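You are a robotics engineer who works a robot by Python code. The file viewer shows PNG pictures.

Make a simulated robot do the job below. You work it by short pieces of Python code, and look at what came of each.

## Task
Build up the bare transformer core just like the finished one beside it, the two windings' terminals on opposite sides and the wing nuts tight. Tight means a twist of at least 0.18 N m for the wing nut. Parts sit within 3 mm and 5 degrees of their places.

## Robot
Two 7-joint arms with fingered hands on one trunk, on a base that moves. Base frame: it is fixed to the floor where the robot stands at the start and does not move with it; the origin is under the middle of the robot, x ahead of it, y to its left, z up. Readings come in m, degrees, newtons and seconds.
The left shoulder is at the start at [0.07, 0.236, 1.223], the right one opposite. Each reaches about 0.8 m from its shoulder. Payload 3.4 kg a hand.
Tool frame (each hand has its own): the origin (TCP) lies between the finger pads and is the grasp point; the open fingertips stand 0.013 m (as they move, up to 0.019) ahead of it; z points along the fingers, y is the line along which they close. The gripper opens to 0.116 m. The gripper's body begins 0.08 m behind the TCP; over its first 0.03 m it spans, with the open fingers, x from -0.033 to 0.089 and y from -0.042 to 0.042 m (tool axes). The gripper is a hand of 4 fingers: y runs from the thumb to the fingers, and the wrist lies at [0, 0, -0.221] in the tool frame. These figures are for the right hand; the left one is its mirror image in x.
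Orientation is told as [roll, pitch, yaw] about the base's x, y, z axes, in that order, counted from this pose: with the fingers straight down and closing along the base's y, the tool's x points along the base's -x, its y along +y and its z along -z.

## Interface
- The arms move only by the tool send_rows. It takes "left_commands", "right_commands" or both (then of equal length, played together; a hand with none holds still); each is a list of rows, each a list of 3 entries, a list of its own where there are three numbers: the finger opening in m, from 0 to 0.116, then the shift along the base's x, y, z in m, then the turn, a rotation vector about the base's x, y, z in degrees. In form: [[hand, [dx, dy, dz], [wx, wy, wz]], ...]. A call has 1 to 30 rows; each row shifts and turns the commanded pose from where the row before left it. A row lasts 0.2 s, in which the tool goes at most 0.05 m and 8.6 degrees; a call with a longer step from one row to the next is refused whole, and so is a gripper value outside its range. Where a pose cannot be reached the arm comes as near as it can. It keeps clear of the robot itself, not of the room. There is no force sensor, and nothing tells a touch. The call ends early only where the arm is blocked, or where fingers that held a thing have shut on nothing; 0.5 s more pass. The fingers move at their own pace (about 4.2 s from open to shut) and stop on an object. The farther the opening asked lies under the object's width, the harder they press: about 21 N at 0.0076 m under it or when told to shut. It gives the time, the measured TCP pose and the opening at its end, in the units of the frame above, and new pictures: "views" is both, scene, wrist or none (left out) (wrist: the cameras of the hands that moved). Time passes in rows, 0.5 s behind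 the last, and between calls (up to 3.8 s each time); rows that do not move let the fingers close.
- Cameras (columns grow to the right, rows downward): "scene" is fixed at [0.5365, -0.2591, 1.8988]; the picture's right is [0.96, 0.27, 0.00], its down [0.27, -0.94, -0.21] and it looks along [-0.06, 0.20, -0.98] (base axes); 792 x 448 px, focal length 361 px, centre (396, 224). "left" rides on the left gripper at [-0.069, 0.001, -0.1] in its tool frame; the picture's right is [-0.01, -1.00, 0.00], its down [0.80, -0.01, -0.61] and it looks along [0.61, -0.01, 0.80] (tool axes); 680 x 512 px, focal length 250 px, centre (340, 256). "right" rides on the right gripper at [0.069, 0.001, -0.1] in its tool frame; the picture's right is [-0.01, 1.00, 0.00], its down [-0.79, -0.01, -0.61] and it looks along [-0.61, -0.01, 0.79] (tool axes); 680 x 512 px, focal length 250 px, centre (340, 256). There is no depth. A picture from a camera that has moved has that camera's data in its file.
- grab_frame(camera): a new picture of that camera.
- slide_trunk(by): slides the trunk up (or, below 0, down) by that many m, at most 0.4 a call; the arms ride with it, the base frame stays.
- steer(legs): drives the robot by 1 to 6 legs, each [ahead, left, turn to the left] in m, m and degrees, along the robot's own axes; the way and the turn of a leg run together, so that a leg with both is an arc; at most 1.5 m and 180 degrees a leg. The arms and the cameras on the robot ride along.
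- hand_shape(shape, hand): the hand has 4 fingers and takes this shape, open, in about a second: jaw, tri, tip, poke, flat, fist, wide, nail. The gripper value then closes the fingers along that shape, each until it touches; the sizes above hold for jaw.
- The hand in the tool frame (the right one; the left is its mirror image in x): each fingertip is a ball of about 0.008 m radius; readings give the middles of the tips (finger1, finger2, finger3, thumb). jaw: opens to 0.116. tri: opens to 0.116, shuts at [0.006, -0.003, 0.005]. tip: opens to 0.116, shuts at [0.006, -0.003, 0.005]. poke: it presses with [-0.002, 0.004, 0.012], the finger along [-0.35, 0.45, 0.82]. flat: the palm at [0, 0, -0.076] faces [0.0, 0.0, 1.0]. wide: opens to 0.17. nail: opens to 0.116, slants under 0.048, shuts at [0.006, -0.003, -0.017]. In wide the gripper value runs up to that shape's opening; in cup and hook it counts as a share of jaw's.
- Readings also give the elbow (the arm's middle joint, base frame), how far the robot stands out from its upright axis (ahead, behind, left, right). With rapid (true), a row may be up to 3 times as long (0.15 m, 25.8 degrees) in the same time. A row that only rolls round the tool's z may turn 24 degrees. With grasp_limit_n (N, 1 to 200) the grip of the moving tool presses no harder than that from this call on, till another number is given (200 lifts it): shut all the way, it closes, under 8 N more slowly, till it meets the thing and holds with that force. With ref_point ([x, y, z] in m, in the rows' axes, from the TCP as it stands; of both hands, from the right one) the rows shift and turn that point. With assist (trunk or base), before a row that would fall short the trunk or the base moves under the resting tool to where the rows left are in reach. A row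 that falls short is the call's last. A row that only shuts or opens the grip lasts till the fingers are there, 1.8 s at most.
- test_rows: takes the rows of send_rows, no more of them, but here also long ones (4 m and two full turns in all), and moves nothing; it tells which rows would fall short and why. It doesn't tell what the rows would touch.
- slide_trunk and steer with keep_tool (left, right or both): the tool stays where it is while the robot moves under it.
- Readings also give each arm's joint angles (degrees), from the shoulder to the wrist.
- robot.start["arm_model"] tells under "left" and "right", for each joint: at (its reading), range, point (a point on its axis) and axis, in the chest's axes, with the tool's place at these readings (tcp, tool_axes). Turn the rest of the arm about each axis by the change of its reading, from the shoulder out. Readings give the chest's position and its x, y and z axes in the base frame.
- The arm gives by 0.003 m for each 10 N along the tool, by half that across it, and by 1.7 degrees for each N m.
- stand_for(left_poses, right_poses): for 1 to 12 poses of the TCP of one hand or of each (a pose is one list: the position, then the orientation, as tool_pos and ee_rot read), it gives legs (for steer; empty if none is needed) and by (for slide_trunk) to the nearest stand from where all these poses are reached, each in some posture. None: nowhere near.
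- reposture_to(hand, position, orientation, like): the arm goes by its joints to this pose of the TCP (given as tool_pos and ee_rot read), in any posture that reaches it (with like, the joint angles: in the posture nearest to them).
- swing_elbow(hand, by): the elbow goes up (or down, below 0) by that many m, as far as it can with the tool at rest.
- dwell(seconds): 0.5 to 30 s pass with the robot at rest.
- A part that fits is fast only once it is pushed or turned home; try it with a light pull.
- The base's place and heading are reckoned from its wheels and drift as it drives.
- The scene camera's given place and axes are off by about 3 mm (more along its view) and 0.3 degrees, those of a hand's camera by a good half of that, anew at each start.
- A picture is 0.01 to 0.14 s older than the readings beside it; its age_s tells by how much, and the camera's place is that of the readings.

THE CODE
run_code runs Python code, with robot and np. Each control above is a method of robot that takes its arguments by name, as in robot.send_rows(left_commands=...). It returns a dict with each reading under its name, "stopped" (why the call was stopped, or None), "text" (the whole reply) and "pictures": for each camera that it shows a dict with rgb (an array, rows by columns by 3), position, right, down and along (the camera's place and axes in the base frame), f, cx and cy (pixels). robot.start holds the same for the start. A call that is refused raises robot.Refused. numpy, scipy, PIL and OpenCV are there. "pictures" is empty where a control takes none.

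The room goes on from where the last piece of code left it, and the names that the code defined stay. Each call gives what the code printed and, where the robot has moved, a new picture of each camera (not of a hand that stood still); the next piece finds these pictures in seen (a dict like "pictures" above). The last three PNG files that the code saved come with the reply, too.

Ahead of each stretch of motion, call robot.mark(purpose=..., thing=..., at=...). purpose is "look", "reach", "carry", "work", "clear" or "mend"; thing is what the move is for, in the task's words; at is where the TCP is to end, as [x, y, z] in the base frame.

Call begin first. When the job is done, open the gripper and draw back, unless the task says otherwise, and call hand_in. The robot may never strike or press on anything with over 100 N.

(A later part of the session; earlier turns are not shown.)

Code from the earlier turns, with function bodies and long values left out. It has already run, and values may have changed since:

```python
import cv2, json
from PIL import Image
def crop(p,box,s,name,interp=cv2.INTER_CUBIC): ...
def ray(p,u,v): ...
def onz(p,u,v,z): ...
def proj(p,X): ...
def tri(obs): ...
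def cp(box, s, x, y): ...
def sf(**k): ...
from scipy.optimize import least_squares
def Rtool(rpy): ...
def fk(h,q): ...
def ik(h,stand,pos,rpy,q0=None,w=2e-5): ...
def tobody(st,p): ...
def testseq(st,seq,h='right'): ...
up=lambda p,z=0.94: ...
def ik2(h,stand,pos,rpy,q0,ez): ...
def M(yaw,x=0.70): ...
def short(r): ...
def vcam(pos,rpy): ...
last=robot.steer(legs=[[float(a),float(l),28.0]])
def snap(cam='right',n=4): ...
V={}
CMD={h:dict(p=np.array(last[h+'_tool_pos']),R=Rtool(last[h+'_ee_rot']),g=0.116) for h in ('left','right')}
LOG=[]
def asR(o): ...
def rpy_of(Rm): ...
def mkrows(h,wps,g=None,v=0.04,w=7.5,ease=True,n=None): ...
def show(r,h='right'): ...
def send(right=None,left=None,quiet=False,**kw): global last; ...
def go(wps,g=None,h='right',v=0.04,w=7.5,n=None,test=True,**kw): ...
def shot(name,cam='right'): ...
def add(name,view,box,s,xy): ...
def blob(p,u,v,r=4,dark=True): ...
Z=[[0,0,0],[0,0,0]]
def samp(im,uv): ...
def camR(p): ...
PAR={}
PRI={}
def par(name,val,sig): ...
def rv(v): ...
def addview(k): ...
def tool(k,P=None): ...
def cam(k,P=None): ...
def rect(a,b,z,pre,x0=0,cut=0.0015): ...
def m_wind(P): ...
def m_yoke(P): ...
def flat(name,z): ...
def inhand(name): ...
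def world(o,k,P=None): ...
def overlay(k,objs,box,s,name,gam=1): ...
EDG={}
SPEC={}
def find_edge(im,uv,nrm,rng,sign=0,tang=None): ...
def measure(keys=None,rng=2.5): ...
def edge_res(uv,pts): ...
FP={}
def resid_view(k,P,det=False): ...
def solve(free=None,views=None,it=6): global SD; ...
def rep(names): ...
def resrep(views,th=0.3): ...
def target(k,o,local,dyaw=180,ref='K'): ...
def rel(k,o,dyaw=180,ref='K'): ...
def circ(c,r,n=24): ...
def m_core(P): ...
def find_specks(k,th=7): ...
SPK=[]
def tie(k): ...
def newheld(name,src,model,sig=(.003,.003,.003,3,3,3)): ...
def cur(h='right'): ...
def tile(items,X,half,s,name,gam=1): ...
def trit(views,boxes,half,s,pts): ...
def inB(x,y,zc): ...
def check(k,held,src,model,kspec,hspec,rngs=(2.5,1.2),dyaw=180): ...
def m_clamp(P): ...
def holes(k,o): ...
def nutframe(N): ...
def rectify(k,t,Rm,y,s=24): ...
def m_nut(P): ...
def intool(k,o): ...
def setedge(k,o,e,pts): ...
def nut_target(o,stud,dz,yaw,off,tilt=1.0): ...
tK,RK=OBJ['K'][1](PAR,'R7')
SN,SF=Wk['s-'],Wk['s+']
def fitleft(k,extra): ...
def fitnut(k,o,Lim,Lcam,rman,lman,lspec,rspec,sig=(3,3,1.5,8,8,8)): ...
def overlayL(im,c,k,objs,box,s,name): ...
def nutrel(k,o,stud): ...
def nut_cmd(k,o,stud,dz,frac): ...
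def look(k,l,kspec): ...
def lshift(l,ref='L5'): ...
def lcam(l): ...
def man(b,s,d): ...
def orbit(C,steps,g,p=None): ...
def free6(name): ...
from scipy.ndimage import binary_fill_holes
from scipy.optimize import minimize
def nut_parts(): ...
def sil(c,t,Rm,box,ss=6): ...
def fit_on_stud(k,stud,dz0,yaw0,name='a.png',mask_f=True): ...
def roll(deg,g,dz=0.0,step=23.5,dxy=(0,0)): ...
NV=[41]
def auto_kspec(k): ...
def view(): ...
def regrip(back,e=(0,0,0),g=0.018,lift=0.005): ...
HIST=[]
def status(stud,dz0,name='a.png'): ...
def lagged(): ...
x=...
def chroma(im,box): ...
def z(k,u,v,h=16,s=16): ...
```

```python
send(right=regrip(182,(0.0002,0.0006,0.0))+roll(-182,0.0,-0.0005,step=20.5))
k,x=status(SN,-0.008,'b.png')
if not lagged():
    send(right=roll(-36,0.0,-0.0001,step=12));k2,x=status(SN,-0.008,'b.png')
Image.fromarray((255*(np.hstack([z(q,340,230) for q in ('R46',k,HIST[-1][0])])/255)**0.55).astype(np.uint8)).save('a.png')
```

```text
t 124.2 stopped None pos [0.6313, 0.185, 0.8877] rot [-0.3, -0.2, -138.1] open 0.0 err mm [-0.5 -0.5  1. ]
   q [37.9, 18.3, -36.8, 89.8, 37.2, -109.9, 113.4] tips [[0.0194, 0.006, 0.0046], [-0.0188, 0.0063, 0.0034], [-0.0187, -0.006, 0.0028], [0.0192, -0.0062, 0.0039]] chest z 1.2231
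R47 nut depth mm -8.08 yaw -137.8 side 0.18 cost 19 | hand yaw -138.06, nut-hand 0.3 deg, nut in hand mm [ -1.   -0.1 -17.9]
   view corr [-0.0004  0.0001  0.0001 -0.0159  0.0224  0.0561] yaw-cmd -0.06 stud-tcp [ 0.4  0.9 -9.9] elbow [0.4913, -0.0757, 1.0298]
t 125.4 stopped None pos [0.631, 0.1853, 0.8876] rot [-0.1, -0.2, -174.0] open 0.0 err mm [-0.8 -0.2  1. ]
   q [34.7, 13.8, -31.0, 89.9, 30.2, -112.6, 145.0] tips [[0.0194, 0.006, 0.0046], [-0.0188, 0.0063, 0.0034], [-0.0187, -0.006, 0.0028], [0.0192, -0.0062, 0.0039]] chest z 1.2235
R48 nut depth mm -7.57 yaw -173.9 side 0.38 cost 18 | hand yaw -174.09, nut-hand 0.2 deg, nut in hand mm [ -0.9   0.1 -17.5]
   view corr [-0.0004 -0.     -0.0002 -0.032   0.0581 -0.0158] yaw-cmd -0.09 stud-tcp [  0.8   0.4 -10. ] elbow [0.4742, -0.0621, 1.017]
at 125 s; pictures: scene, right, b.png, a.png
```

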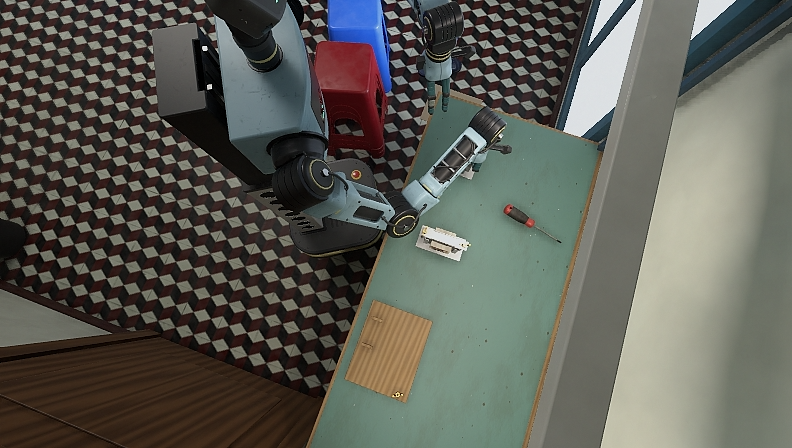

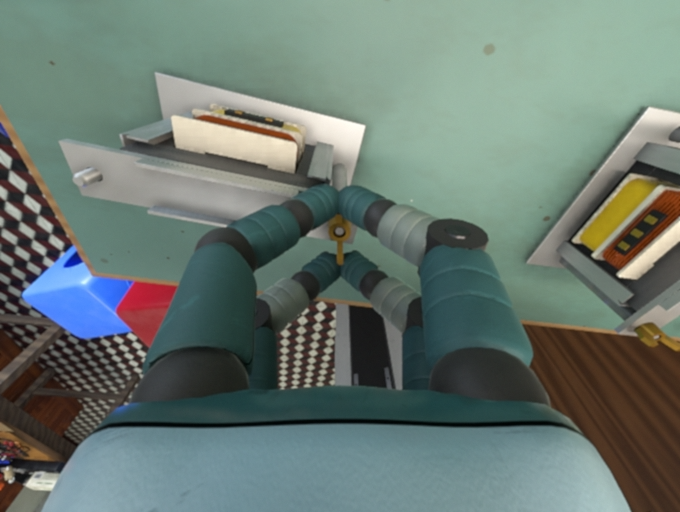

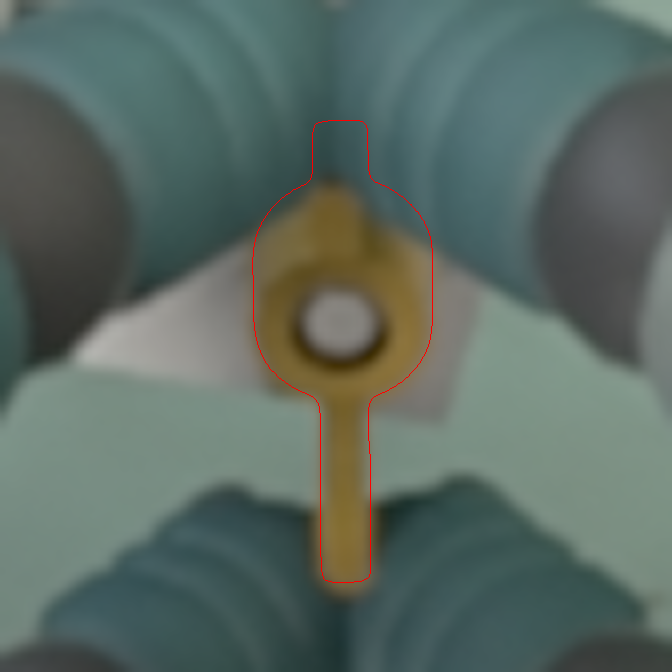

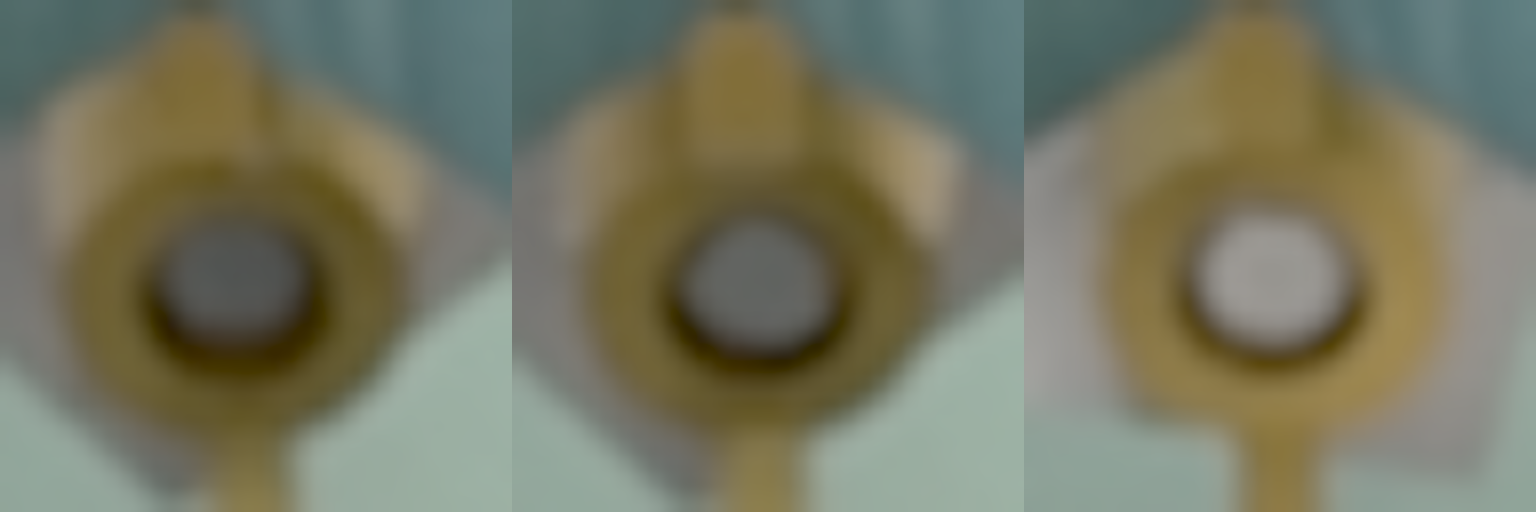

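```python
send(right=regrip(181,(0.0006,0.0004,0.0))+roll(-31,0.0,step=16))
k,x=status(SN,-0.008,'a.png');seq=[k]
while not lagged() and HIST[-1][2]>-150:
    send(right=roll(-26,0.0,step=13),quiet=True);k,x=status(SN,-0.008,'a.png');seq.append(k)
show(last)
Image.fromarray((255*(np.hstack([z(q,340,232,56,4) for q in seq[-3:]])/255)**0.7).astype(np.uint8)).save('b.png')
```

```text
t 130.2 stopped None pos [0.6325, 0.1868, 0.8869] rot [-0.2, 0.1, -24.2] open 0.0031 err mm [0.1 0.9 0.3]
   q [50.0, 28.5, -55.7, 89.4, 54.9, -100.0, 9.3] tips [[0.0189, 0.0045, 0.003], [-0.0196, 0.0034, 0.0029], [-0.0181, -0.0076, 0.0027], [0.0185, -0.0079, 0.0045]] chest z 1.2229
R49 nut depth mm -6.78 yaw -25.1 side -0.20 cost 26 | hand yaw -24.15, nut-hand -0.9 deg, nut in hand mm [ -1.1  -1.9 -15.8]
   view corr [ 0.0003  0.0003 -0.0006 -0.0258 -0.0136  0.0311] yaw-cmd -0.15 stud-tcp [-1.8 -1.1 -9. ] elbow [0.5293, -0.1017, 1.0721]
R50 nut depth mm -5.59 yaw -52.1 side 0.18 cost 23 | hand yaw -50.17, nut-hand -1.9 deg, nut in hand mm [ -0.9  -1.4 -14.8]
   view corr [ 0.001  -0.0002  0.     -0.0206 -0.0717  0.065 ] yaw-cmd -0.17 stud-tcp [-1.8 -0.4 -9.2] elbow [0.5232, -0.0942, 1.0641]
R51 nut depth mm -6.86 yaw -76.9 side -0.04 cost 46 | hand yaw -76.22, nut-hand -0.7 deg, nut in hand mm [ -0.8  -1.5 -15.9]
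   view corr [-0.0001 -0.0003  0.0001 -0.042   0.0435  0.0964] yaw-cmd -0.22 stud-tcp [-1.6  0.4 -9.1] elbow [0.5173, -0.0955, 1.0578]
R52 nut depth mm -6.56 yaw -103.2 side 0.48 cost 35 | hand yaw -101.97, nut-hand -1.2 deg, nut in hand mm [ -1.   -1.2 -15.9]
   view corr [-0.0006  0.0002  0.     -0.002   0.0228  0.0543] yaw-cmd 0.03 stud-tcp [-1.6  1.3 -9.3] elbow [0.5046, -0.0891, 1.0457]
R53 nut depth mm -8.32 yaw -128.5 side -0.00 cost 23 | hand yaw -128.17, nut-hand -0.4 deg, nut in hand mm [ -0.7  -1.5 -17.5]
   view corr [-0.0002  0.0001  0.0001  0.0131  0.0191  0.0624] yaw-cmd -0.17 stud-tcp [-0.9  1.4 -9.2] elbow [0.4973, -0.0793, 1.0343]
R54 nut depth mm -7.42 yaw -153.6 side 0.00 cost 22 | hand yaw -154.03, nut-hand 0.4 deg, nut in hand mm [ -1.   -0.8 -16.2]
   view corr [ 0.0003 -0.0005 -0.     -0.0184  0.0237 -0.0448] yaw-cmd -0.03 stud-tcp [ 0.5  1.1 -8.8] elbow [0.4841, -0.0692, 1.0245]
t 135.1 stopped None pos [0.6301, 0.1843, 0.8861] rot [0.1, -0.3, -153.9] open 0.0025 err mm [-2.3 -1.6 -0.5]
   q [37.1, 16.8, -35.2, 89.1, 34.9, -110.7, 127.9] tips [[0.0189, 0.0045, 0.003], [-0.0182, 0.0047, 0.0043], [-0.0196, -0.0068, 0.0027], [0.0193, -0.0067, 0.0029]] chest z 1.2239
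at 135 s; pictures: scene, right, a.png, b.png
```

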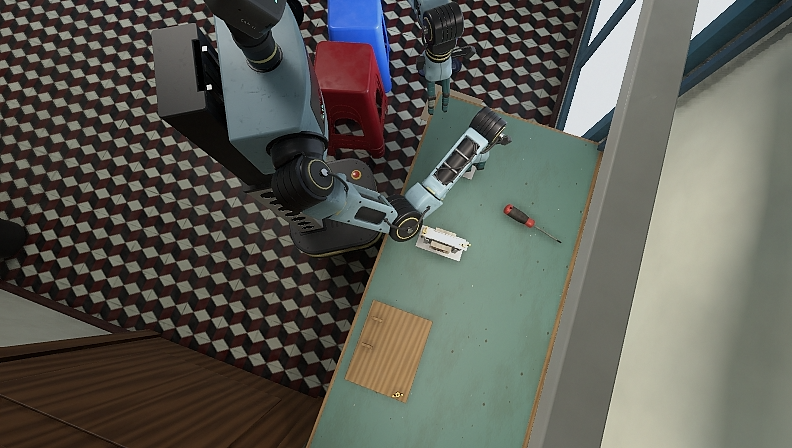

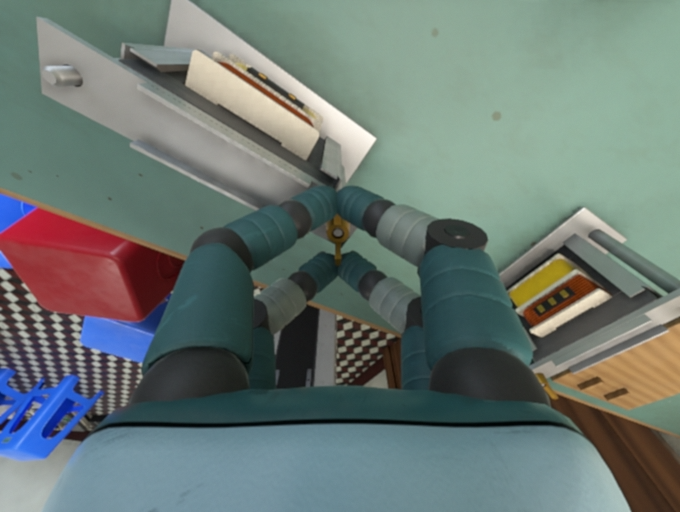

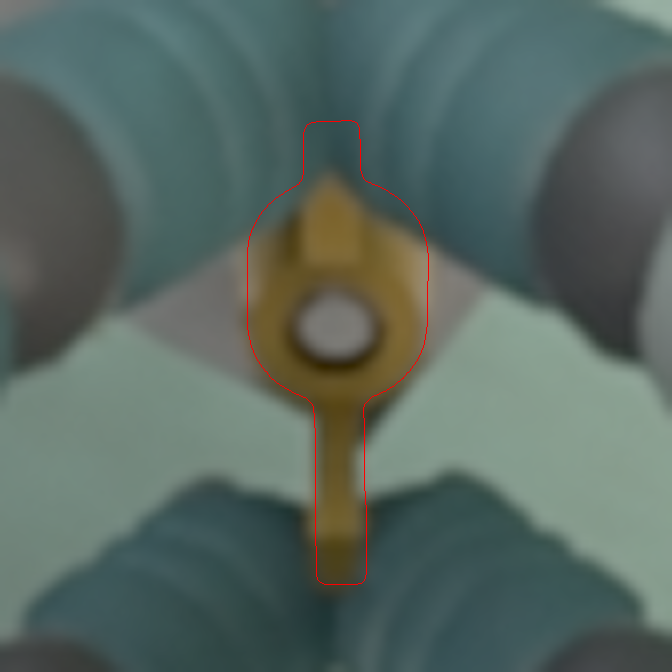

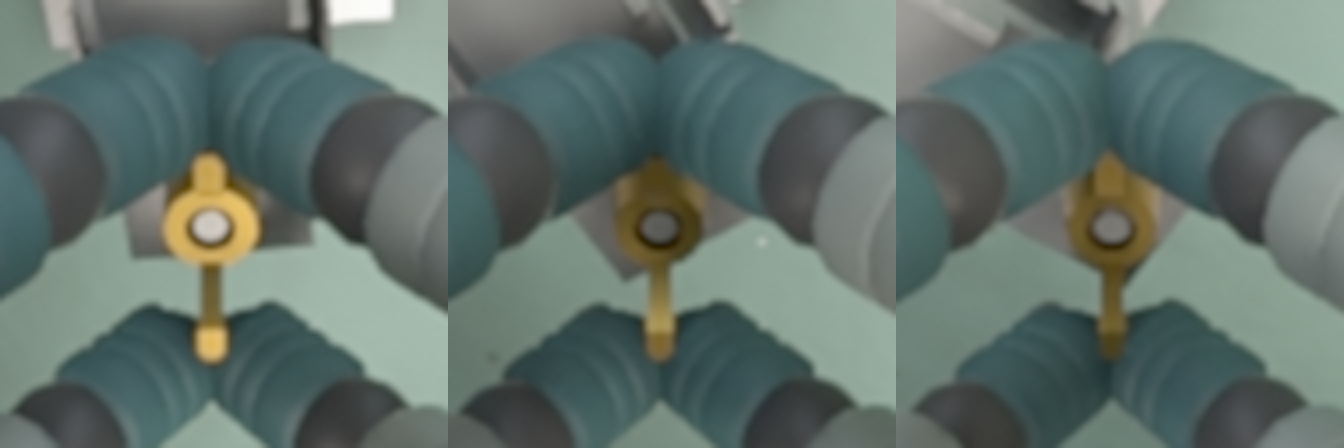

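```python
send(right=roll(-24,0.0,step=12),quiet=True);k,x=status(SN,-0.008,'a.png');seq=[k]
if not lagged():
    e=np.array([0.6316,0.1856,0.8870])-CMD['right']['p']
    send(right=regrip(181,e)+roll(-28,0.0,step=14))
    k,x=status(SN,-0.008,'a.png');seq.append(k)
    while not lagged() and HIST[-1][2]>-160:
        send(right=roll(-26,0.0,step=13),quiet=True);k,x=status(SN,-0.008,'a.png');seq.append(k)
show(last)
Image.fromarray((255*(np.hstack([z(q,340,232,56,4) for q in seq[-3:]])/255)**0.7).astype(np.uint8)).save('b.png')
```

```text
7, 0.9976]
R1045 nut depth mm -7.39 yaw 133.6 side -1.88 cost 18 | hand yaw 131.84, nut-hand 1.8 deg, nut in hand mm [ -0.2   2.3 -15.6]
   view corr [-0.0011  0.0003 -0.      0.0057  0.0989  0.0006] yaw-cmd -49.16 stud-tcp [-2.9 -2.8 -8.3] elbow [0.4, 0.0247, 0.9976]
R1046 nut depth mm -7.40 yaw 133.7 side -1.90 cost 17 | hand yaw 131.85, nut-hand 1.9 deg, nut in hand mm [ -0.2   2.3 -15.7]
   view corr [-0.0011  0.0003 -0.      0.004   0.0996  0.0013] yaw-cmd -23.15 stud-tcp [-2.9 -2.8 -8.3] elbow [0.4, 0.0247, 0.9976]
R1047 nut depth mm -7.39 yaw 133.5 side -1.89 cost 17 | hand yaw 131.85, nut-hand 1.7 deg, nut in hand mm [ -0.2   2.3 -15.6]
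   view corr [-0.0011  0.0003 -0.      0.0051  0.0988  0.001 ] yaw-cmd 2.85 stud-tcp [-2.9 -2.8 -8.3] elbow [0.4, 0.0247, 0.9976]
R1048 nut depth mm -7.46 yaw 133.8 side -1.90 cost 18 | hand yaw 131.84, nut-hand 2.0 deg, nut in hand mm [ -0.2   2.3 -15.7]
   view corr [-0.0011  0.0003 -0.      0.0045  0.0991  0.0008] yaw-cmd 28.84 stud-tcp [-2.9 -2.8 -8.3] elbow [0.4, 0.0247, 0.9976]
R1049 nut depth mm -7.41 yaw 133.7 side -1.89 cost 18 | hand yaw 131.84, nut-hand 1.9 deg, nut in hand mm [ -0.2   2.3 -15.7]
   view corr [-0.0011  0.0003 -0.      0.0052  0.0991 -0.0007] yaw-cmd 54.84 stud-tcp [-2.9 -2.8 -8.3] elbow [0.4, 0.0247, 0.9976]
R1050 nut depth mm -7.44 yaw 133.6 side -1.92 cost 18 | hand yaw 131.84, nut-hand 1.8 deg, nut in hand mm [ -0.2   2.3 -15.7]
   view corr [-0.0011  0.0003 -0.0001 -0.0069  0.0926 -0.0036] yaw-cmd 80.84 stud-tcp [-2.9 -2.8 -8.2] elbow [0.4, 0.0247, 0.9976]
R1051 nut depth mm -7.41 yaw 133.8 side -1.91 cost 18 | hand yaw 131.84, nut-hand 1.9 deg, nut in hand mm [ -0.2   2.3 -15.6]
   view corr [-0.0011  0.0003 -0.0001  0.0051  0.0989  0.0005] yaw-cmd 106.84 stud-tcp [-2.9 -2.8 -8.3] elbow [0.4, 0.0247, 0.9976]
R1052 nut depth mm -7.39 yaw 133.6 side -1.89 cost 17 | hand yaw 131.84, nut-hand 1.7 deg, nut in hand mm [ -0.2   2.3 -15.6]
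   view corr [-0.0011  0.0003 -0.      0.0055  0.0993 -0.0011] yaw-cmd 132.84 stud-tcp [-2.9 -2.8 -8.3] elbow [0.4, 0.0247, 0.9976]
R1053 nut depth mm -7.42 yaw 133.8 side -1.91 cost 18 | hand yaw 131.84, nut-hand 2.0 deg, nut in hand mm [ -0.2   2.3 -15.7]
   view corr [-0.0011  0.0003 -0.      0.0052  0.0996 -0.0001] yaw-cmd 158.84 stud-tcp [-2.9 -2.8 -8.3] elbow [0.4, 0.0247, 0.9976]
R1054 nut depth mm -7.38 yaw 133.9 side -1.92 cost 18 | hand yaw 131.85, nut-hand 2.0 deg, nut in hand mm [ -0.2   2.3 -15.6]
   view corr [-0.0011  0.0003 -0.      0.005   0.0996  0.0009] yaw-cmd -175.15 stud-tcp [-2.9 -2.8 -8.3] elbow [0.4, 0.0247, 0.9976]
R1055 nut depth mm -7.41 yaw 133.7 side -1.89 cost 18 | hand yaw 131.85, nut-hand 1.9 deg, nut in hand mm [ -0.2   2.3 -15.7]
   view corr [-0.0011  0.0003 -0.      0.0061  0.0989  0.0014] yaw-cmd -149.15 stud-tcp [-2.9 -2.8 -8.3] elbow [0.4, 0.0247, 0.9976]
R1056 nut depth mm -7.42 yaw 133.6 side -1.91 cost 18 | hand yaw 131.84, nut-hand 1.8 deg, nut in hand mm [ -0.2   2.3 -15.7]
   view corr [-0.0011  0.0003 -0.      0.0033  0.0979 -0.0002] yaw-cmd -123.16 stud-tcp [-2.9 -2.8 -8.3] elbow [0.4, 0.0247, 0.9976]
R1057 nut depth mm -7.43 yaw 133.4 side -1.86 cost 20 | hand yaw 131.79, nut-hand 1.7 deg, nut in hand mm [ -0.2   2.3 -15.8]
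   view corr [-0.0012  0.0003 -0.      0.0034  0.1007 -0.0248] yaw-cmd -97.21 stud-tcp [-2.9 -2.8 -8.4] elbow [0.4, 0.0247, 0.9976]
R1058 nut depth mm -7.35 yaw 133.6 side -1.82 cost 21 | hand yaw 131.81, nut-hand 1.8 deg, nut in hand mm [ -0.2   2.3 -15.7]
   view corr [-0.0011  0.0003  0.      0.0053  0.0979 -0.0101] yaw-cmd -71.19 stud-tcp [-2.9 -2.7 -8.4] elbow [0.4, 0.0247, 0.9976]
R1059 nut depth mm -7.45 yaw 133.5 side -1.83 cost 21 | hand yaw 131.81, nut-hand 1.7 deg, nut in hand mm [ -0.3   2.3 -15.5]
   view corr [-0.0011  0.0003 -0.      0.0009  0.098  -0.0166] yaw-cmd -45.19 stud-tcp [-2.8 -2.8 -8.1] elbow [0.4, 0.0247, 0.9976]
R1060 nut depth mm -7.41 yaw 133.4 side -1.80 cost 21 | hand yaw 131.83, nut-hand 1.6 deg, nut in hand mm [ -0.2   2.3 -15.6]
   view corr [-0.0011  0.0003 -0.      0.0052  0.0983 -0.0058] yaw-cmd -19.17 stud-tcp [-2.8 -2.7 -8.2] elbow [0.4, 0.0247, 0.9976]
R1061 nut depth mm -7.43 yaw 133.5 side -1.82 cost 19 | hand yaw 131.82, nut-hand 1.7 deg, nut in hand mm [ -0.3   2.3 -15.6]
   view corr [-0.0011  0.0003 -0.      0.0046  0.0994 -0.012 ] yaw-cmd 6.82 stud-tcp [-2.8 -2.8 -8.2] elbow [0.4, 0.0247, 0.9976]
R1062 nut depth mm -7.54 yaw 133.9 side -1.80 cost 18 | hand yaw 131.81, nut-hand 2.1 deg, nut in hand mm [ -0.2   2.2 -15.8]
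   view corr [-0.0011  0.0002 -0.      0.0039  0.0953 -0.0108] yaw-cmd 32.81 stud-tcp [-2.8 -2.6 -8.3] elbow [0.4, 0.0247, 0.9976]
R1063 nut depth mm -7.54 yaw 133.5 side -1.84 cost 21 | hand yaw 131.83, nut-hand 1.6 deg, nut in hand mm [ -0.3   2.3 -15.7]
   view corr [-0.0011  0.0003 -0.     -0.0074  0.0916 -0.0103] yaw-cmd 58.83 stud-tcp [-2.8 -2.8 -8.2] elbow [0.4, 0.0247, 0.9976]
R1064 nut depth mm -7.35 yaw 133.8 side -1.80 cost 19 | hand yaw 131.81, nut-hand 2.0 deg, nut in hand mm [ -0.2   2.2 -15.7]
   view corr [-0.0011  0.0003 -0.      0.0108  0.1008 -0.014 ] yaw-cmd 84.81 stud-tcp [-2.8 -2.7 -8.4] elbow [0.4, 0.0247, 0.9976]
R1065 nut depth mm -7.46 yaw 133.9 side -1.78 cost 20 | hand yaw 131.82, nut-hand 2.1 deg, nut in hand mm [ -0.2   2.2 -15.6]
   view corr [-0.0011  0.0002 -0.0001 -0.0092  0.0954 -0.0107] yaw-cmd 110.82 stud-tcp [-2.7 -2.6 -8.1] elbow [0.4, 0.0247, 0.9976]
R1066 nut depth mm -7.42 yaw 133.7 side -1.85 cost 19 | hand yaw 131.81, nut-hand 1.9 deg, nut in hand mm [ -0.3   2.3 -15.6]
   view corr [-0.0011  0.0003  0.      0.0084  0.0942 -0.0188] yaw-cmd 136.81 stud-tcp [-2.8 -2.8 -8.2] elbow [0.4, 0.0247, 0.9976]
R1067 nut depth mm -7.48 yaw 133.7 side -1.88 cost 19 | hand yaw 131.82, nut-hand 1.9 deg, nut in hand mm [ -0.2   2.3 -15.7]
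   view corr [-0.0011  0.0003 -0.0001 -0.006   0.091  -0.0125] yaw-cmd 162.82 stud-tcp [-2.8 -2.7 -8.2] elbow [0.4, 0.0247, 0.9976]
R1068 nut depth mm -7.42 yaw 133.7 side -1.79 cost 19 | hand yaw 131.80, nut-hand 1.9 deg, nut in hand mm [ -0.2   2.3 -15.5]
   view corr [-0.0011  0.0003 -0.     -0.001   0.0991 -0.0219] yaw-cmd -171.20 stud-tcp [-2.8 -2.7 -8.1] elbow [0.4, 0.0247, 0.9976]
R1069 nut depth mm -7.31 yaw 133.7 side -1.80 cost 17 | hand yaw 131.82, nut-hand 1.9 deg, nut in hand mm [ -0.2   2.2 -15.2]
   view corr [-0.0011  0.0003 -0.0001 -0.0089  0.0987 -0.0163] yaw-cmd -145.18 stud-tcp [-2.8 -2.6 -8. ] elbow [0.4, 0.0247, 0.9976]
R1070 nut depth mm -7.39 yaw 133.9 side -1.85 cost 19 | hand yaw 131.80, nut-hand 2.1 deg, nut in hand mm [ -0.2   2.2 -15.6]
   view corr [-0.0011  0.0003 -0.     -0.0075  0.0858 -0.0212] yaw-cmd -119.20 stud-tcp [-2.8 -2.6 -8.2] elbow [0.4, 0.0247, 0.9976]
R1071 nut depth mm -7.26 yaw 133.9 side -1.84 cost 18 | hand yaw 131.81, nut-hand 2.1 deg, nut in hand mm [ -0.2   2.2 -15.5]
   view corr [-0.0011  0.0003 -0.      0.0003  0.0987 -0.0151] yaw-cmd -93.19 stud-tcp [-2.7 -2.7 -8.2] elbow [0.4, 0.0247, 0.9976]
R1072 nut depth mm -7.28 yaw 134.0 side -1.91 cost 17 | hand yaw 131.81, nut-hand 2.2 deg, nut in hand mm [ -0.3   2.1 -15.2]
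   view corr [-0.0011  0.0003 -0.0001 -0.0122  0.0982 -0.0168] yaw-cmd -67.19 stud-tcp [-2.7 -2.6 -7.9] elbow [0.4, 0.0247, 0.9976]
Traceback (most recent call last):
  File "code57", line 29, in status
    k=view();hy=rpy_of(tool(k)[1])[2];x=fit_on_stud(k,stud,dz0,hy+4,name);lag=(hy-rpy_of(CMD['right']['R'])[2]+180)%360-180
  File "code57", line 20, in view
    NV[0]+=1;k='R%d'%NV[0];shot(k);addview(k);tie(k);SPEC[(k,'K')]=auto_kspec(k)
                           ~~~~^^^
  File "code12", line 50, in shot
    p=snap(cam);p['tool_pos']=np.array(last[cam+'_tool_pos']);p['tool_rot']=np.array(last[cam+'_ee_rot']);p['cmd']=dict(CMD[cam]);p['tips']=np.array(last[cam+'_fingertips']);V[name]=p;return p
  File "code11", line 3, in snap
    fr=[robot.grab_frame(camera=cam)['pictures'][cam] for i in range(n)]
        ~~~~~~~~~~~~~~~~^^^^^^^^^^^^
<run_path>.BrokenOff: this piece has run for an hour
at 480 s; pictures: scene, right, a.png
```

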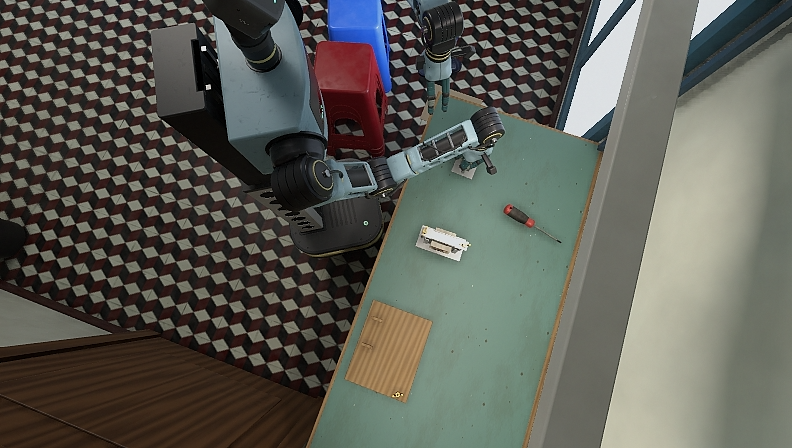

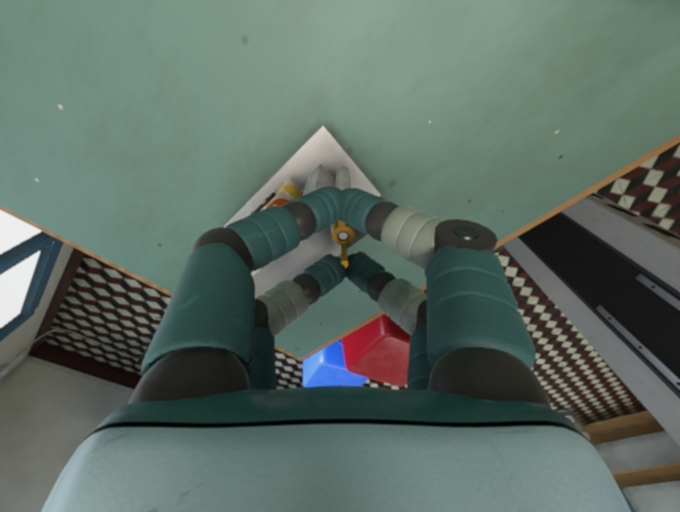

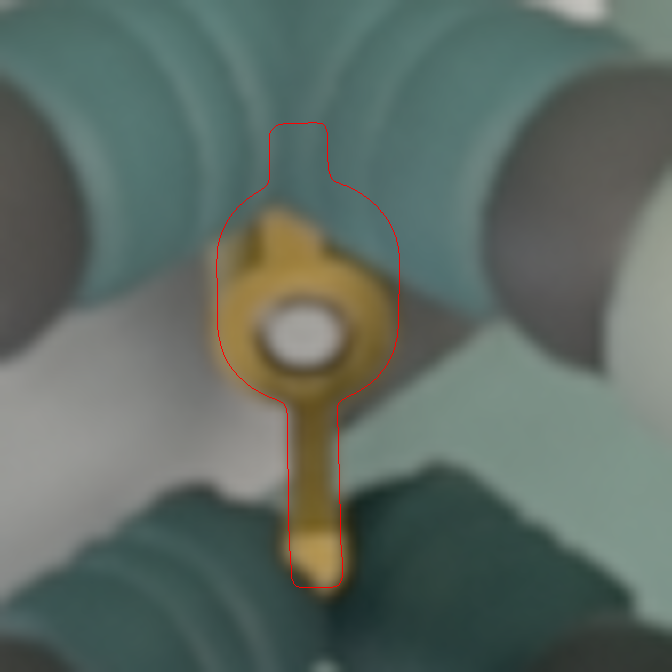

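```python
i0=[i for i,h in enumerate(HIST) if h[0]=='R54'][0]
for k,x,hy,lag in HIST[i0:i0+16]: print(k,x.round(1),round(hy,2),round(lag,2),PAR['v'+k].round(4),V[k]['tool_pos'],V[k]['tool_rot'])
print(last['text'])
j=[i for i,(r,c) in enumerate(LOG) if r['clock']>=135][0]
for r,c in LOG[j+7:j+16]+LOG[-2:]: print(r['clock'],r['right_joint angles'],r['right_tool_pos'],r['right_ee_rot'],r['chest position'],r['text'][:110].replace('\n',' | '))
Q=np.array([r['right_tool_pos']+r['right_ee_rot']+r['chest position'] for r,c in LOG[j+14:]]);print(Q.min(0),Q.max(0))
# drop the surplus pictures from the bookkeeping
keep='R1072';junk=['R%d'%n for n in range(68,1074) if 'R%d'%n!=keep]
for k in junk:
    V.pop(k,None);PAR.pop('v'+k,None);PRI.pop('v'+k,None);SPEC.pop((k,'K'),None);EDG.pop((k,'K'),None)
    for s in SPK: s['obs'].pop(k,None)
SPK[:]=[s for s in SPK if s['obs'] or True]
for n in [n for n,o in FP.items() if len(o)<2]: FP.pop(n);PAR.pop(n,None)
HIST[:]=[h for h in HIST if h[0] not in set(junk)]
overlay(keep,['K'],(180,100,460,330),4,'a.png');V['L10']=snap('left');Image.fromarray(V['L10']['rgb'].astype(np.uint8)).save('b.png')
```

```text
R54 [  -7.4 -153.6    0. ] -154.03 -0.03 [ 0.0003 -0.0005 -0.     -0.0184  0.0237 -0.0448] [0.6301 0.1843 0.8861] [   0.1   -0.3 -153.9]
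R55 [  -7.9 -178.2    0.2] -178.2 -0.2 [ 0.      0.      0.0002  0.0063  0.0179 -0.0263] [0.6297 0.1847 0.8862] [   0.3   -0.1 -178.1]
R56 [ -7.3 -24.7   0.2] -24.97 0.03 [-0.0001  0.0002 -0.0001 -0.034  -0.0133  0.0285] [0.6308 0.1868 0.8874] [ -0.2   0.2 -25. ]
R57 [ -6.4 -50.3   0.3] -50.88 0.12 [ 0.0004  0.0004 -0.0001  0.0196 -0.0065 -0.033 ] [0.6312 0.1865 0.8873] [ -0.2   0.  -50.9]
R58 [ -7.6 -74.1  -0.4] -77.1 -0.1 [ 0.0002 -0.0006  0.0002 -0.0495 -0.0228  0.0045] [0.6314 0.187  0.8874] [  0.1   0.2 -77.1]
R59 [  -7.2 -102.2    0.1] -102.98 0.02 [ 0.0003 -0.0001 -0.0001 -0.0353 -0.0113  0.071 ] [0.6314 0.1869 0.8875] [  -0.1    0.2 -103. ]
R60 [  -9.1 -127.4    0.1] -129.07 -0.07 [-0.0002 -0.     -0.0002  0.0092  0.0185 -0.0037] [0.632  0.1855 0.8871] [  -0.3   -0.1 -129.1]
R61 [  -8.1 -153.9    0.3] -154.87 0.13 [-0.0001 -0.0005 -0.0003 -0.0744  0.0205 -0.0158] [0.6318 0.1856 0.8873] [  -0.4   -0.1 -154.9]
R62 [ -9.3 180.3   0.4] 178.9 -0.1 [-0.0001 -0.     -0.0001 -0.017  -0.021  -0.0221] [0.632  0.1853 0.8872] [ -0.1  -0.4 179. ]
R63 [ -9.  154.3   0.3] 152.82 -0.18 [ 0.      0.0006  0.0002  0.0688 -0.0145 -0.0385] [0.6321 0.1847 0.8865] [  0.1  -0.5 152.9]
R64 [ -8.8 151.    0.5] 149.52 22.52 [-0.      0.0008  0.0002  0.0633 -0.0036 -0.0765] [0.6324 0.1849 0.8861] [ -0.2  -0.2 149.6]
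R65 [ -8.6 149.9   0.6] 148.12 47.12 [-0.0002  0.0003 -0.0003 -0.0264  0.0379  0.0321] [0.6315 0.1856 0.8859] [ -0.5   0.  148. ]
R66 [ -8.6 145.7   0.4] 144.91 69.91 [ 0.0003  0.0003  0.0002 -0.0192 -0.0419  0.0359] [0.6322 0.1861 0.8857] [ -0.6  -0.5 144.9]
R67 [ -8.2 139.9   0.3] 138.49 89.49 [ 0.0002  0.0003 -0.0002  0.0348 -0.0159  0.058 ] [0.6329 0.1864 0.8854] [ -0.9  -0.2 138.4]
R68 [ -8.7 134.    0.1] 131.91 108.91 [-0.0001  0.0004  0.0003  0.0346 -0.0065  0.067 ] [0.6329 0.1862 0.8853] [ -0.7  -0.3 131.9]
R69 [ -8.4 134.    0. ] 131.86 134.86 [-0.      0.0004  0.0003  0.0343 -0.0098  0.0378] [0.6328 0.1863 0.8853] [ -0.7  -0.2 131.9]
clock: 479.5
left_tool_pos: [0.4746, 0.293, 1.0395]
left_ee_rot: [0.2, -0.1, 28.0]
left_opening: 0.1159
left_shape: jaw
left_fingertips: [[-0.0184, 0.0662, 0.0047], [0.0189, 0.0666, 0.005], [0.0191, -0.0654, 0.005], [-0.0186, -0.0662, 0.0054]]
left_joint angles: [83.2, 22.6, -76.4, 104.4, -93.5, 102.2, -9.4]
left_elbow: [0.2694, 0.5098, 1.1971]
right_tool_pos: [0.6351, 0.1873, 0.885]
right_ee_rot: [-0.9, -0.2, 131.9]
right_opening: 0.0083
right_shape: jaw
right_fingertips: [[0.0191, 0.0054, 0.0], [-0.0193, 0.0088, 0.0028], [-0.0196, -0.0045, 0.0014], [0.0189, -0.0039, 0.0005]]
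right_joint angles: [26.5, -12.1, -5.2, 88.9, -9.2, -115.7, 172.3]
right_elbow: [0.4, 0.0247, 0.9976]
right hand out of reach, approached as far as the arm can: row 1 (row 1: the arm would meet the robot's body; short by 0.0 m and 13.0 degrees)
right joints allow a turn about the tool's z of: [0.0, -360.0]
trunk travel left (down, up): [-0.73, 0.21]
robot x, y, heading: [0.126, 0.0778, 28.1]
stands out: [0.555, 0.263, 0.375, 0.299]
chest position: [0.1272, 0.0764, 1.2228]
chest axes: [[0.8826, 0.4701, -0.0005], [-0.4701, 0.8826, 0.0007], [0.0008, -0.0004, 1.0]]
145.4 [36.9, 16.9, -35.0, 89.8, 35.0, -110.6, 128.9] [0.6318, 0.1856, 0.8873] [-0.4, -0.1, -154.9] [0.1297, 0.0776, 1.2237] clock: 145.4 | left_tool_pos: [0.4753, 0.2938, 1.0383] | left_ee_rot: [0.3, 0.0, 28.0] | left_opening: 0.1159 | left_s
146.4 [34.1, 12.7, -29.7, 89.7, 28.5, -113.1, 150.9] [0.632, 0.1853, 0.8872] [-0.1, -0.4, 179.0] [0.1297, 0.0777, 1.2237] clock: 146.4 | left_tool_pos: [0.4753, 0.2939, 1.0383] | left_ee_rot: [0.3, 0.0, 28.0] | left_opening: 0.1159 | left_s
147.3 [32.1, 9.0, -25.4, 89.8, 22.8, -114.7, 173.1] [0.6321, 0.1847, 0.8865] [0.1, -0.5, 152.9] [0.1296, 0.0777, 1.2236] clock: 147.3 | left_tool_pos: [0.4753, 0.294, 1.0383] | left_ee_rot: [0.3, 0.0, 28.0] | left_opening: 0.1159 | left_sh
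147.9 [30.7, 5.7, -22.1, 89.5, 17.6, -115.5, 173.0] [0.6324, 0.1849, 0.8861] [-0.2, -0.2, 149.6] [0.1281, 0.0766, 1.2242] clock: 147.9 | left_tool_pos: [0.4757, 0.2933, 1.0396] | left_ee_rot: [0.3, 0.0, 28.0] | left_opening: 0.1159 | left_s
148.6 [30.1, 4.1, -20.5, 89.6, 15.1, -115.8, 172.7] [0.6315, 0.1856, 0.8859] [-0.5, 0.0, 148.0] [0.1268, 0.0771, 1.2223] clock: 148.6 | left_tool_pos: [0.4755, 0.2933, 1.0397] | left_ee_rot: [0.3, 0.0, 28.0] | left_opening: 0.1159 | left_s
149.4 [29.3, 1.2, -17.3, 89.0, 10.9, -116.1, 172.7] [0.6322, 0.1861, 0.8857] [-0.6, -0.5, 144.9] [0.1268, 0.076, 1.2231] clock: 149.4 | left_tool_pos: [0.4746, 0.2925, 1.0395] | left_ee_rot: [0.3, -0.1, 28.0] | left_opening: 0.1159 | left_
150.4 [27.5, -5.3, -11.2, 88.9, 0.9, -116.1, 172.3] [0.6329, 0.1864, 0.8854] [-0.9, -0.2, 138.4] [0.1264, 0.0758, 1.2234] clock: 150.4 | left_tool_pos: [0.4741, 0.2925, 1.0397] | left_ee_rot: [0.2, -0.1, 28.0] | left_opening: 0.1159 | left_
151.1 [26.6, -12.0, -5.1, 88.9, -9.0, -115.8, 172.1] [0.6329, 0.1862, 0.8853] [-0.7, -0.3, 131.9] [0.1258, 0.0752, 1.223] clock: 151.1 | left_tool_pos: [0.4748, 0.2925, 1.0396] | left_ee_rot: [0.3, -0.1, 28.0] | left_opening: 0.1159 | left_
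151.4 [26.6, -12.0, -5.1, 88.9, -9.1, -115.8, 172.1] [0.6328, 0.1863, 0.8853] [-0.7, -0.2, 131.9] [0.1256, 0.0753, 1.223] clock: 151.4 | left_tool_pos: [0.4746, 0.2925, 1.0396] | left_ee_rot: [0.3, -0.1, 28.0] | left_opening: 0.1159 | left_
478.7 [26.5, -12.1, -5.2, 88.9, -9.2, -115.7, 172.3] [0.635, 0.1873, 0.885] [-0.9, -0.2, 131.9] [0.1271, 0.0763, 1.2228] clock: 478.7 | left_tool_pos: [0.4746, 0.2929, 1.0396] | left_ee_rot: [0.2, -0.1, 28.0] | left_opening: 0.1159 | left_
479.5 [26.5, -12.1, -5.2, 88.9, -9.2, -115.7, 172.3] [0.6351, 0.1873, 0.885] [-0.9, -0.2, 131.9] [0.1272, 0.0764, 1.2228] clock: 479.5 | left_tool_pos: [0.4746, 0.293, 1.0395] | left_ee_rot: [0.2, -0.1, 28.0] | left_opening: 0.1159 | left_s
[  0.6328   0.1862   0.885   -0.9     -0.3    131.8      0.1256   0.0752
   1.2228] [  0.6355   0.1876   0.8856  -0.6     -0.1    132.       0.1272   0.0764
   1.223 ]
at 480 s; pictures: a.png, b.png
```

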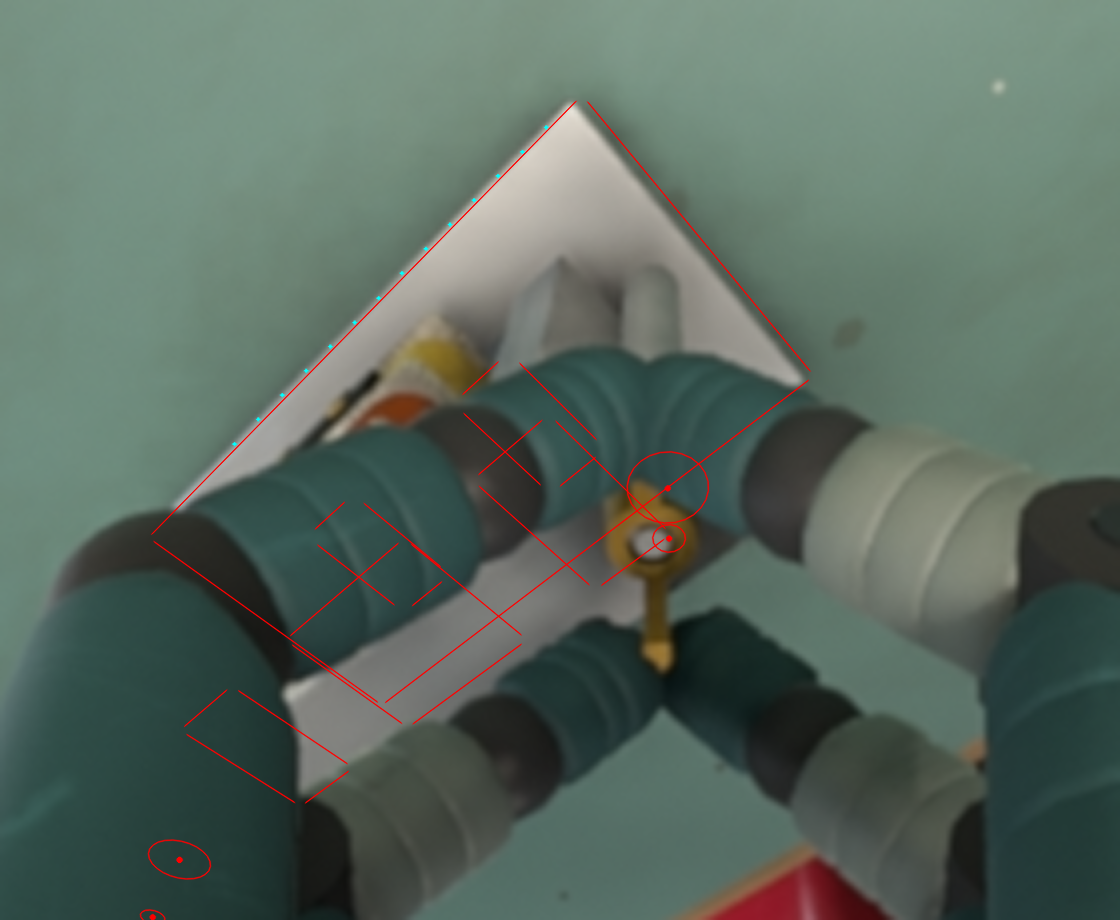

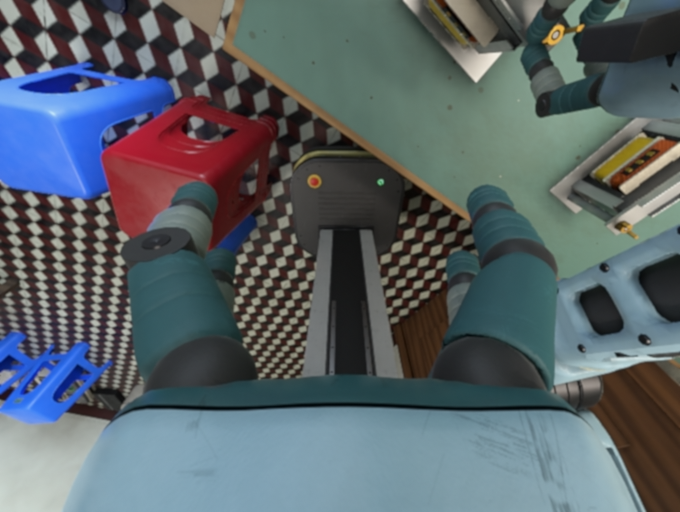

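```python
names=['R41','R43','R44','R46','R47','R48','R52','R55','R59','R62','R67','R1072']
def zn(k):
    c=cam(k);u,v=proj(c,SN) if k!='R1072' else (343,236);a=z(k,int(u),int(v),16,12);a=a/np.percentile(a[100:284,100:284],99);return (255*np.clip(a,0,1)**0.8)
Image.fromarray(np.vstack([np.hstack([zn(k) for k in names[i:i+4]]) for i in (0,4,8)]).astype(np.uint8)).save('a.png')
def stud_height(k,stud):
    c=cam(k);u,v=proj(c,stud);x0,y0=int(u)-14,int(v)-14;im=V[k]['rgb'][y0:y0+28,x0:x0+28];ss=4
    gy,gx=(np.mgrid[:28*ss,:28*ss]+0.5)/ss;J=np.array([(proj(c,stud+d)-proj(c,stud)) for d in np.eye(3)*0.001]).T;Ji=np.linalg.inv(J[:,:2])
    def rad(cx,cy): return np.hypot(Ji[0,0]*(gx-cx)+Ji[0,1]*(gy-cy),Ji[1,0]*(gx-cx)+Ji[1,1]*(gy-cy))
    def dn(m): return cv2.GaussianBlur(cv2.resize(m.astype(np.float32),(28,28),interpolation=cv2.INTER_AREA),(0,0),0.75)
    sg=lambda t:np.clip(0.5+t/0.15,0,1)
    def f(x,w):
        hole=sg(3.0-rad(x[0],x[1]));top=sg(2.15-rad(x[0]+J[0,2]*x[2],x[1]+J[1,2]*x[2]));top=top*hole if x[2]<0 else top
        gap=np.clip(hole-top,0,1);hub=1-top-gap;H=dn(hub);yy,xx=np.mgrid[:28,:28]/14-1
        A=np.stack([dn(top),dn(gap),H,H*xx,H*yy],-1)[w];b=im[w];return ((A@np.linalg.lstsq(A,b,rcond=None)[0]-b)/b.mean()).ravel()
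    best=None
    for dx in (-3,0,2):
        x=np.array([u-x0+dx,v-y0,-0.5])
        for it in range(2):
            w=dn(rad(x[0],x[1]))<4.4;s=least_squares(f,x,args=(w,),diff_step=None,x_scale=1,jac='3-point',method='trf',max_nfev=1) if False else minimize(lambda x:(f(x,w)**2).mean(),x,method='Nelder-Mead',options=dict(initial_simplex=x+np.r_[np.zeros((1,3)),np.eye(3)*0.8],xatol=0.02,fatol=1e-6));x=s.x
        if best is None or s.fun<best.fun: best=s
    return best.x[2],np.sqrt(best.fun),best.x[:2]+[x0-u,y0-v]
turn={'R41':0,'R43':180,'R44':360,'R45':480,'R46':540,'R47':720,'R48':756,'R49':786,'R50':812,'R51':838,'R52':864,'R53':890,'R54':916,'R55':940,'R56':967,'R57':993,'R58':1019,'R59':1045,'R60':1071,'R61':1097,'R62':1123,'R63':1149,'R67':1163,'R1072':1170}
for k,a in turn.items():
    h,e,d=stud_height(k,SN);print(k,a,round(h,2),round(e,3),d.round(1))
```

```text
R41 0 -3.09 0.129 [-0.   3.6]
R43 180 -1.81 0.122 [0.2 2.4]
R44 360 -1.4 0.127 [0.4 2.1]
R45 480 -1.41 0.05 [-0.2  2.1]
R46 540 -1.26 0.094 [0.  1.6]
R47 720 -1.13 0.101 [0.4 1.7]
R48 756 -1.32 0.072 [0.3 1.3]
R49 786 -0.9 0.092 [-0.3  1.4]
R50 812 -0.97 0.054 [-0.3  1.2]
R51 838 -0.76 0.052 [-0.4  1.1]
R52 864 -0.79 0.055 [0.4 1.4]
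R53 890 -0.76 0.1 [0.1 0.9]
R54 916 -1.18 0.087 [-0.1  1.7]
R55 940 -0.83 0.085 [0.1 0.8]
R56 967 -0.42 0.137 [-0.4  0.4]
R57 993 -0.52 0.049 [-0.3  0.8]
R58 1019 -0.42 0.046 [-0.5  0.6]
R59 1045 -0.37 0.051 [-0.3  0.7]
R60 1071 -0.36 0.119 [0.  0.4]
R61 1097 -0.88 0.074 [-0.1  0.8]
R62 1123 -0.55 0.082 [ 0.2 -0.1]
R63 1149 -0.23 0.097 [ 0.  -0.4]
R67 1163 -0.53 0.082 [-0.1  0.6]
R1072 1170 -0.69 0.075 [-4.3  1.9]
at 480 s; pictures: a.png
```

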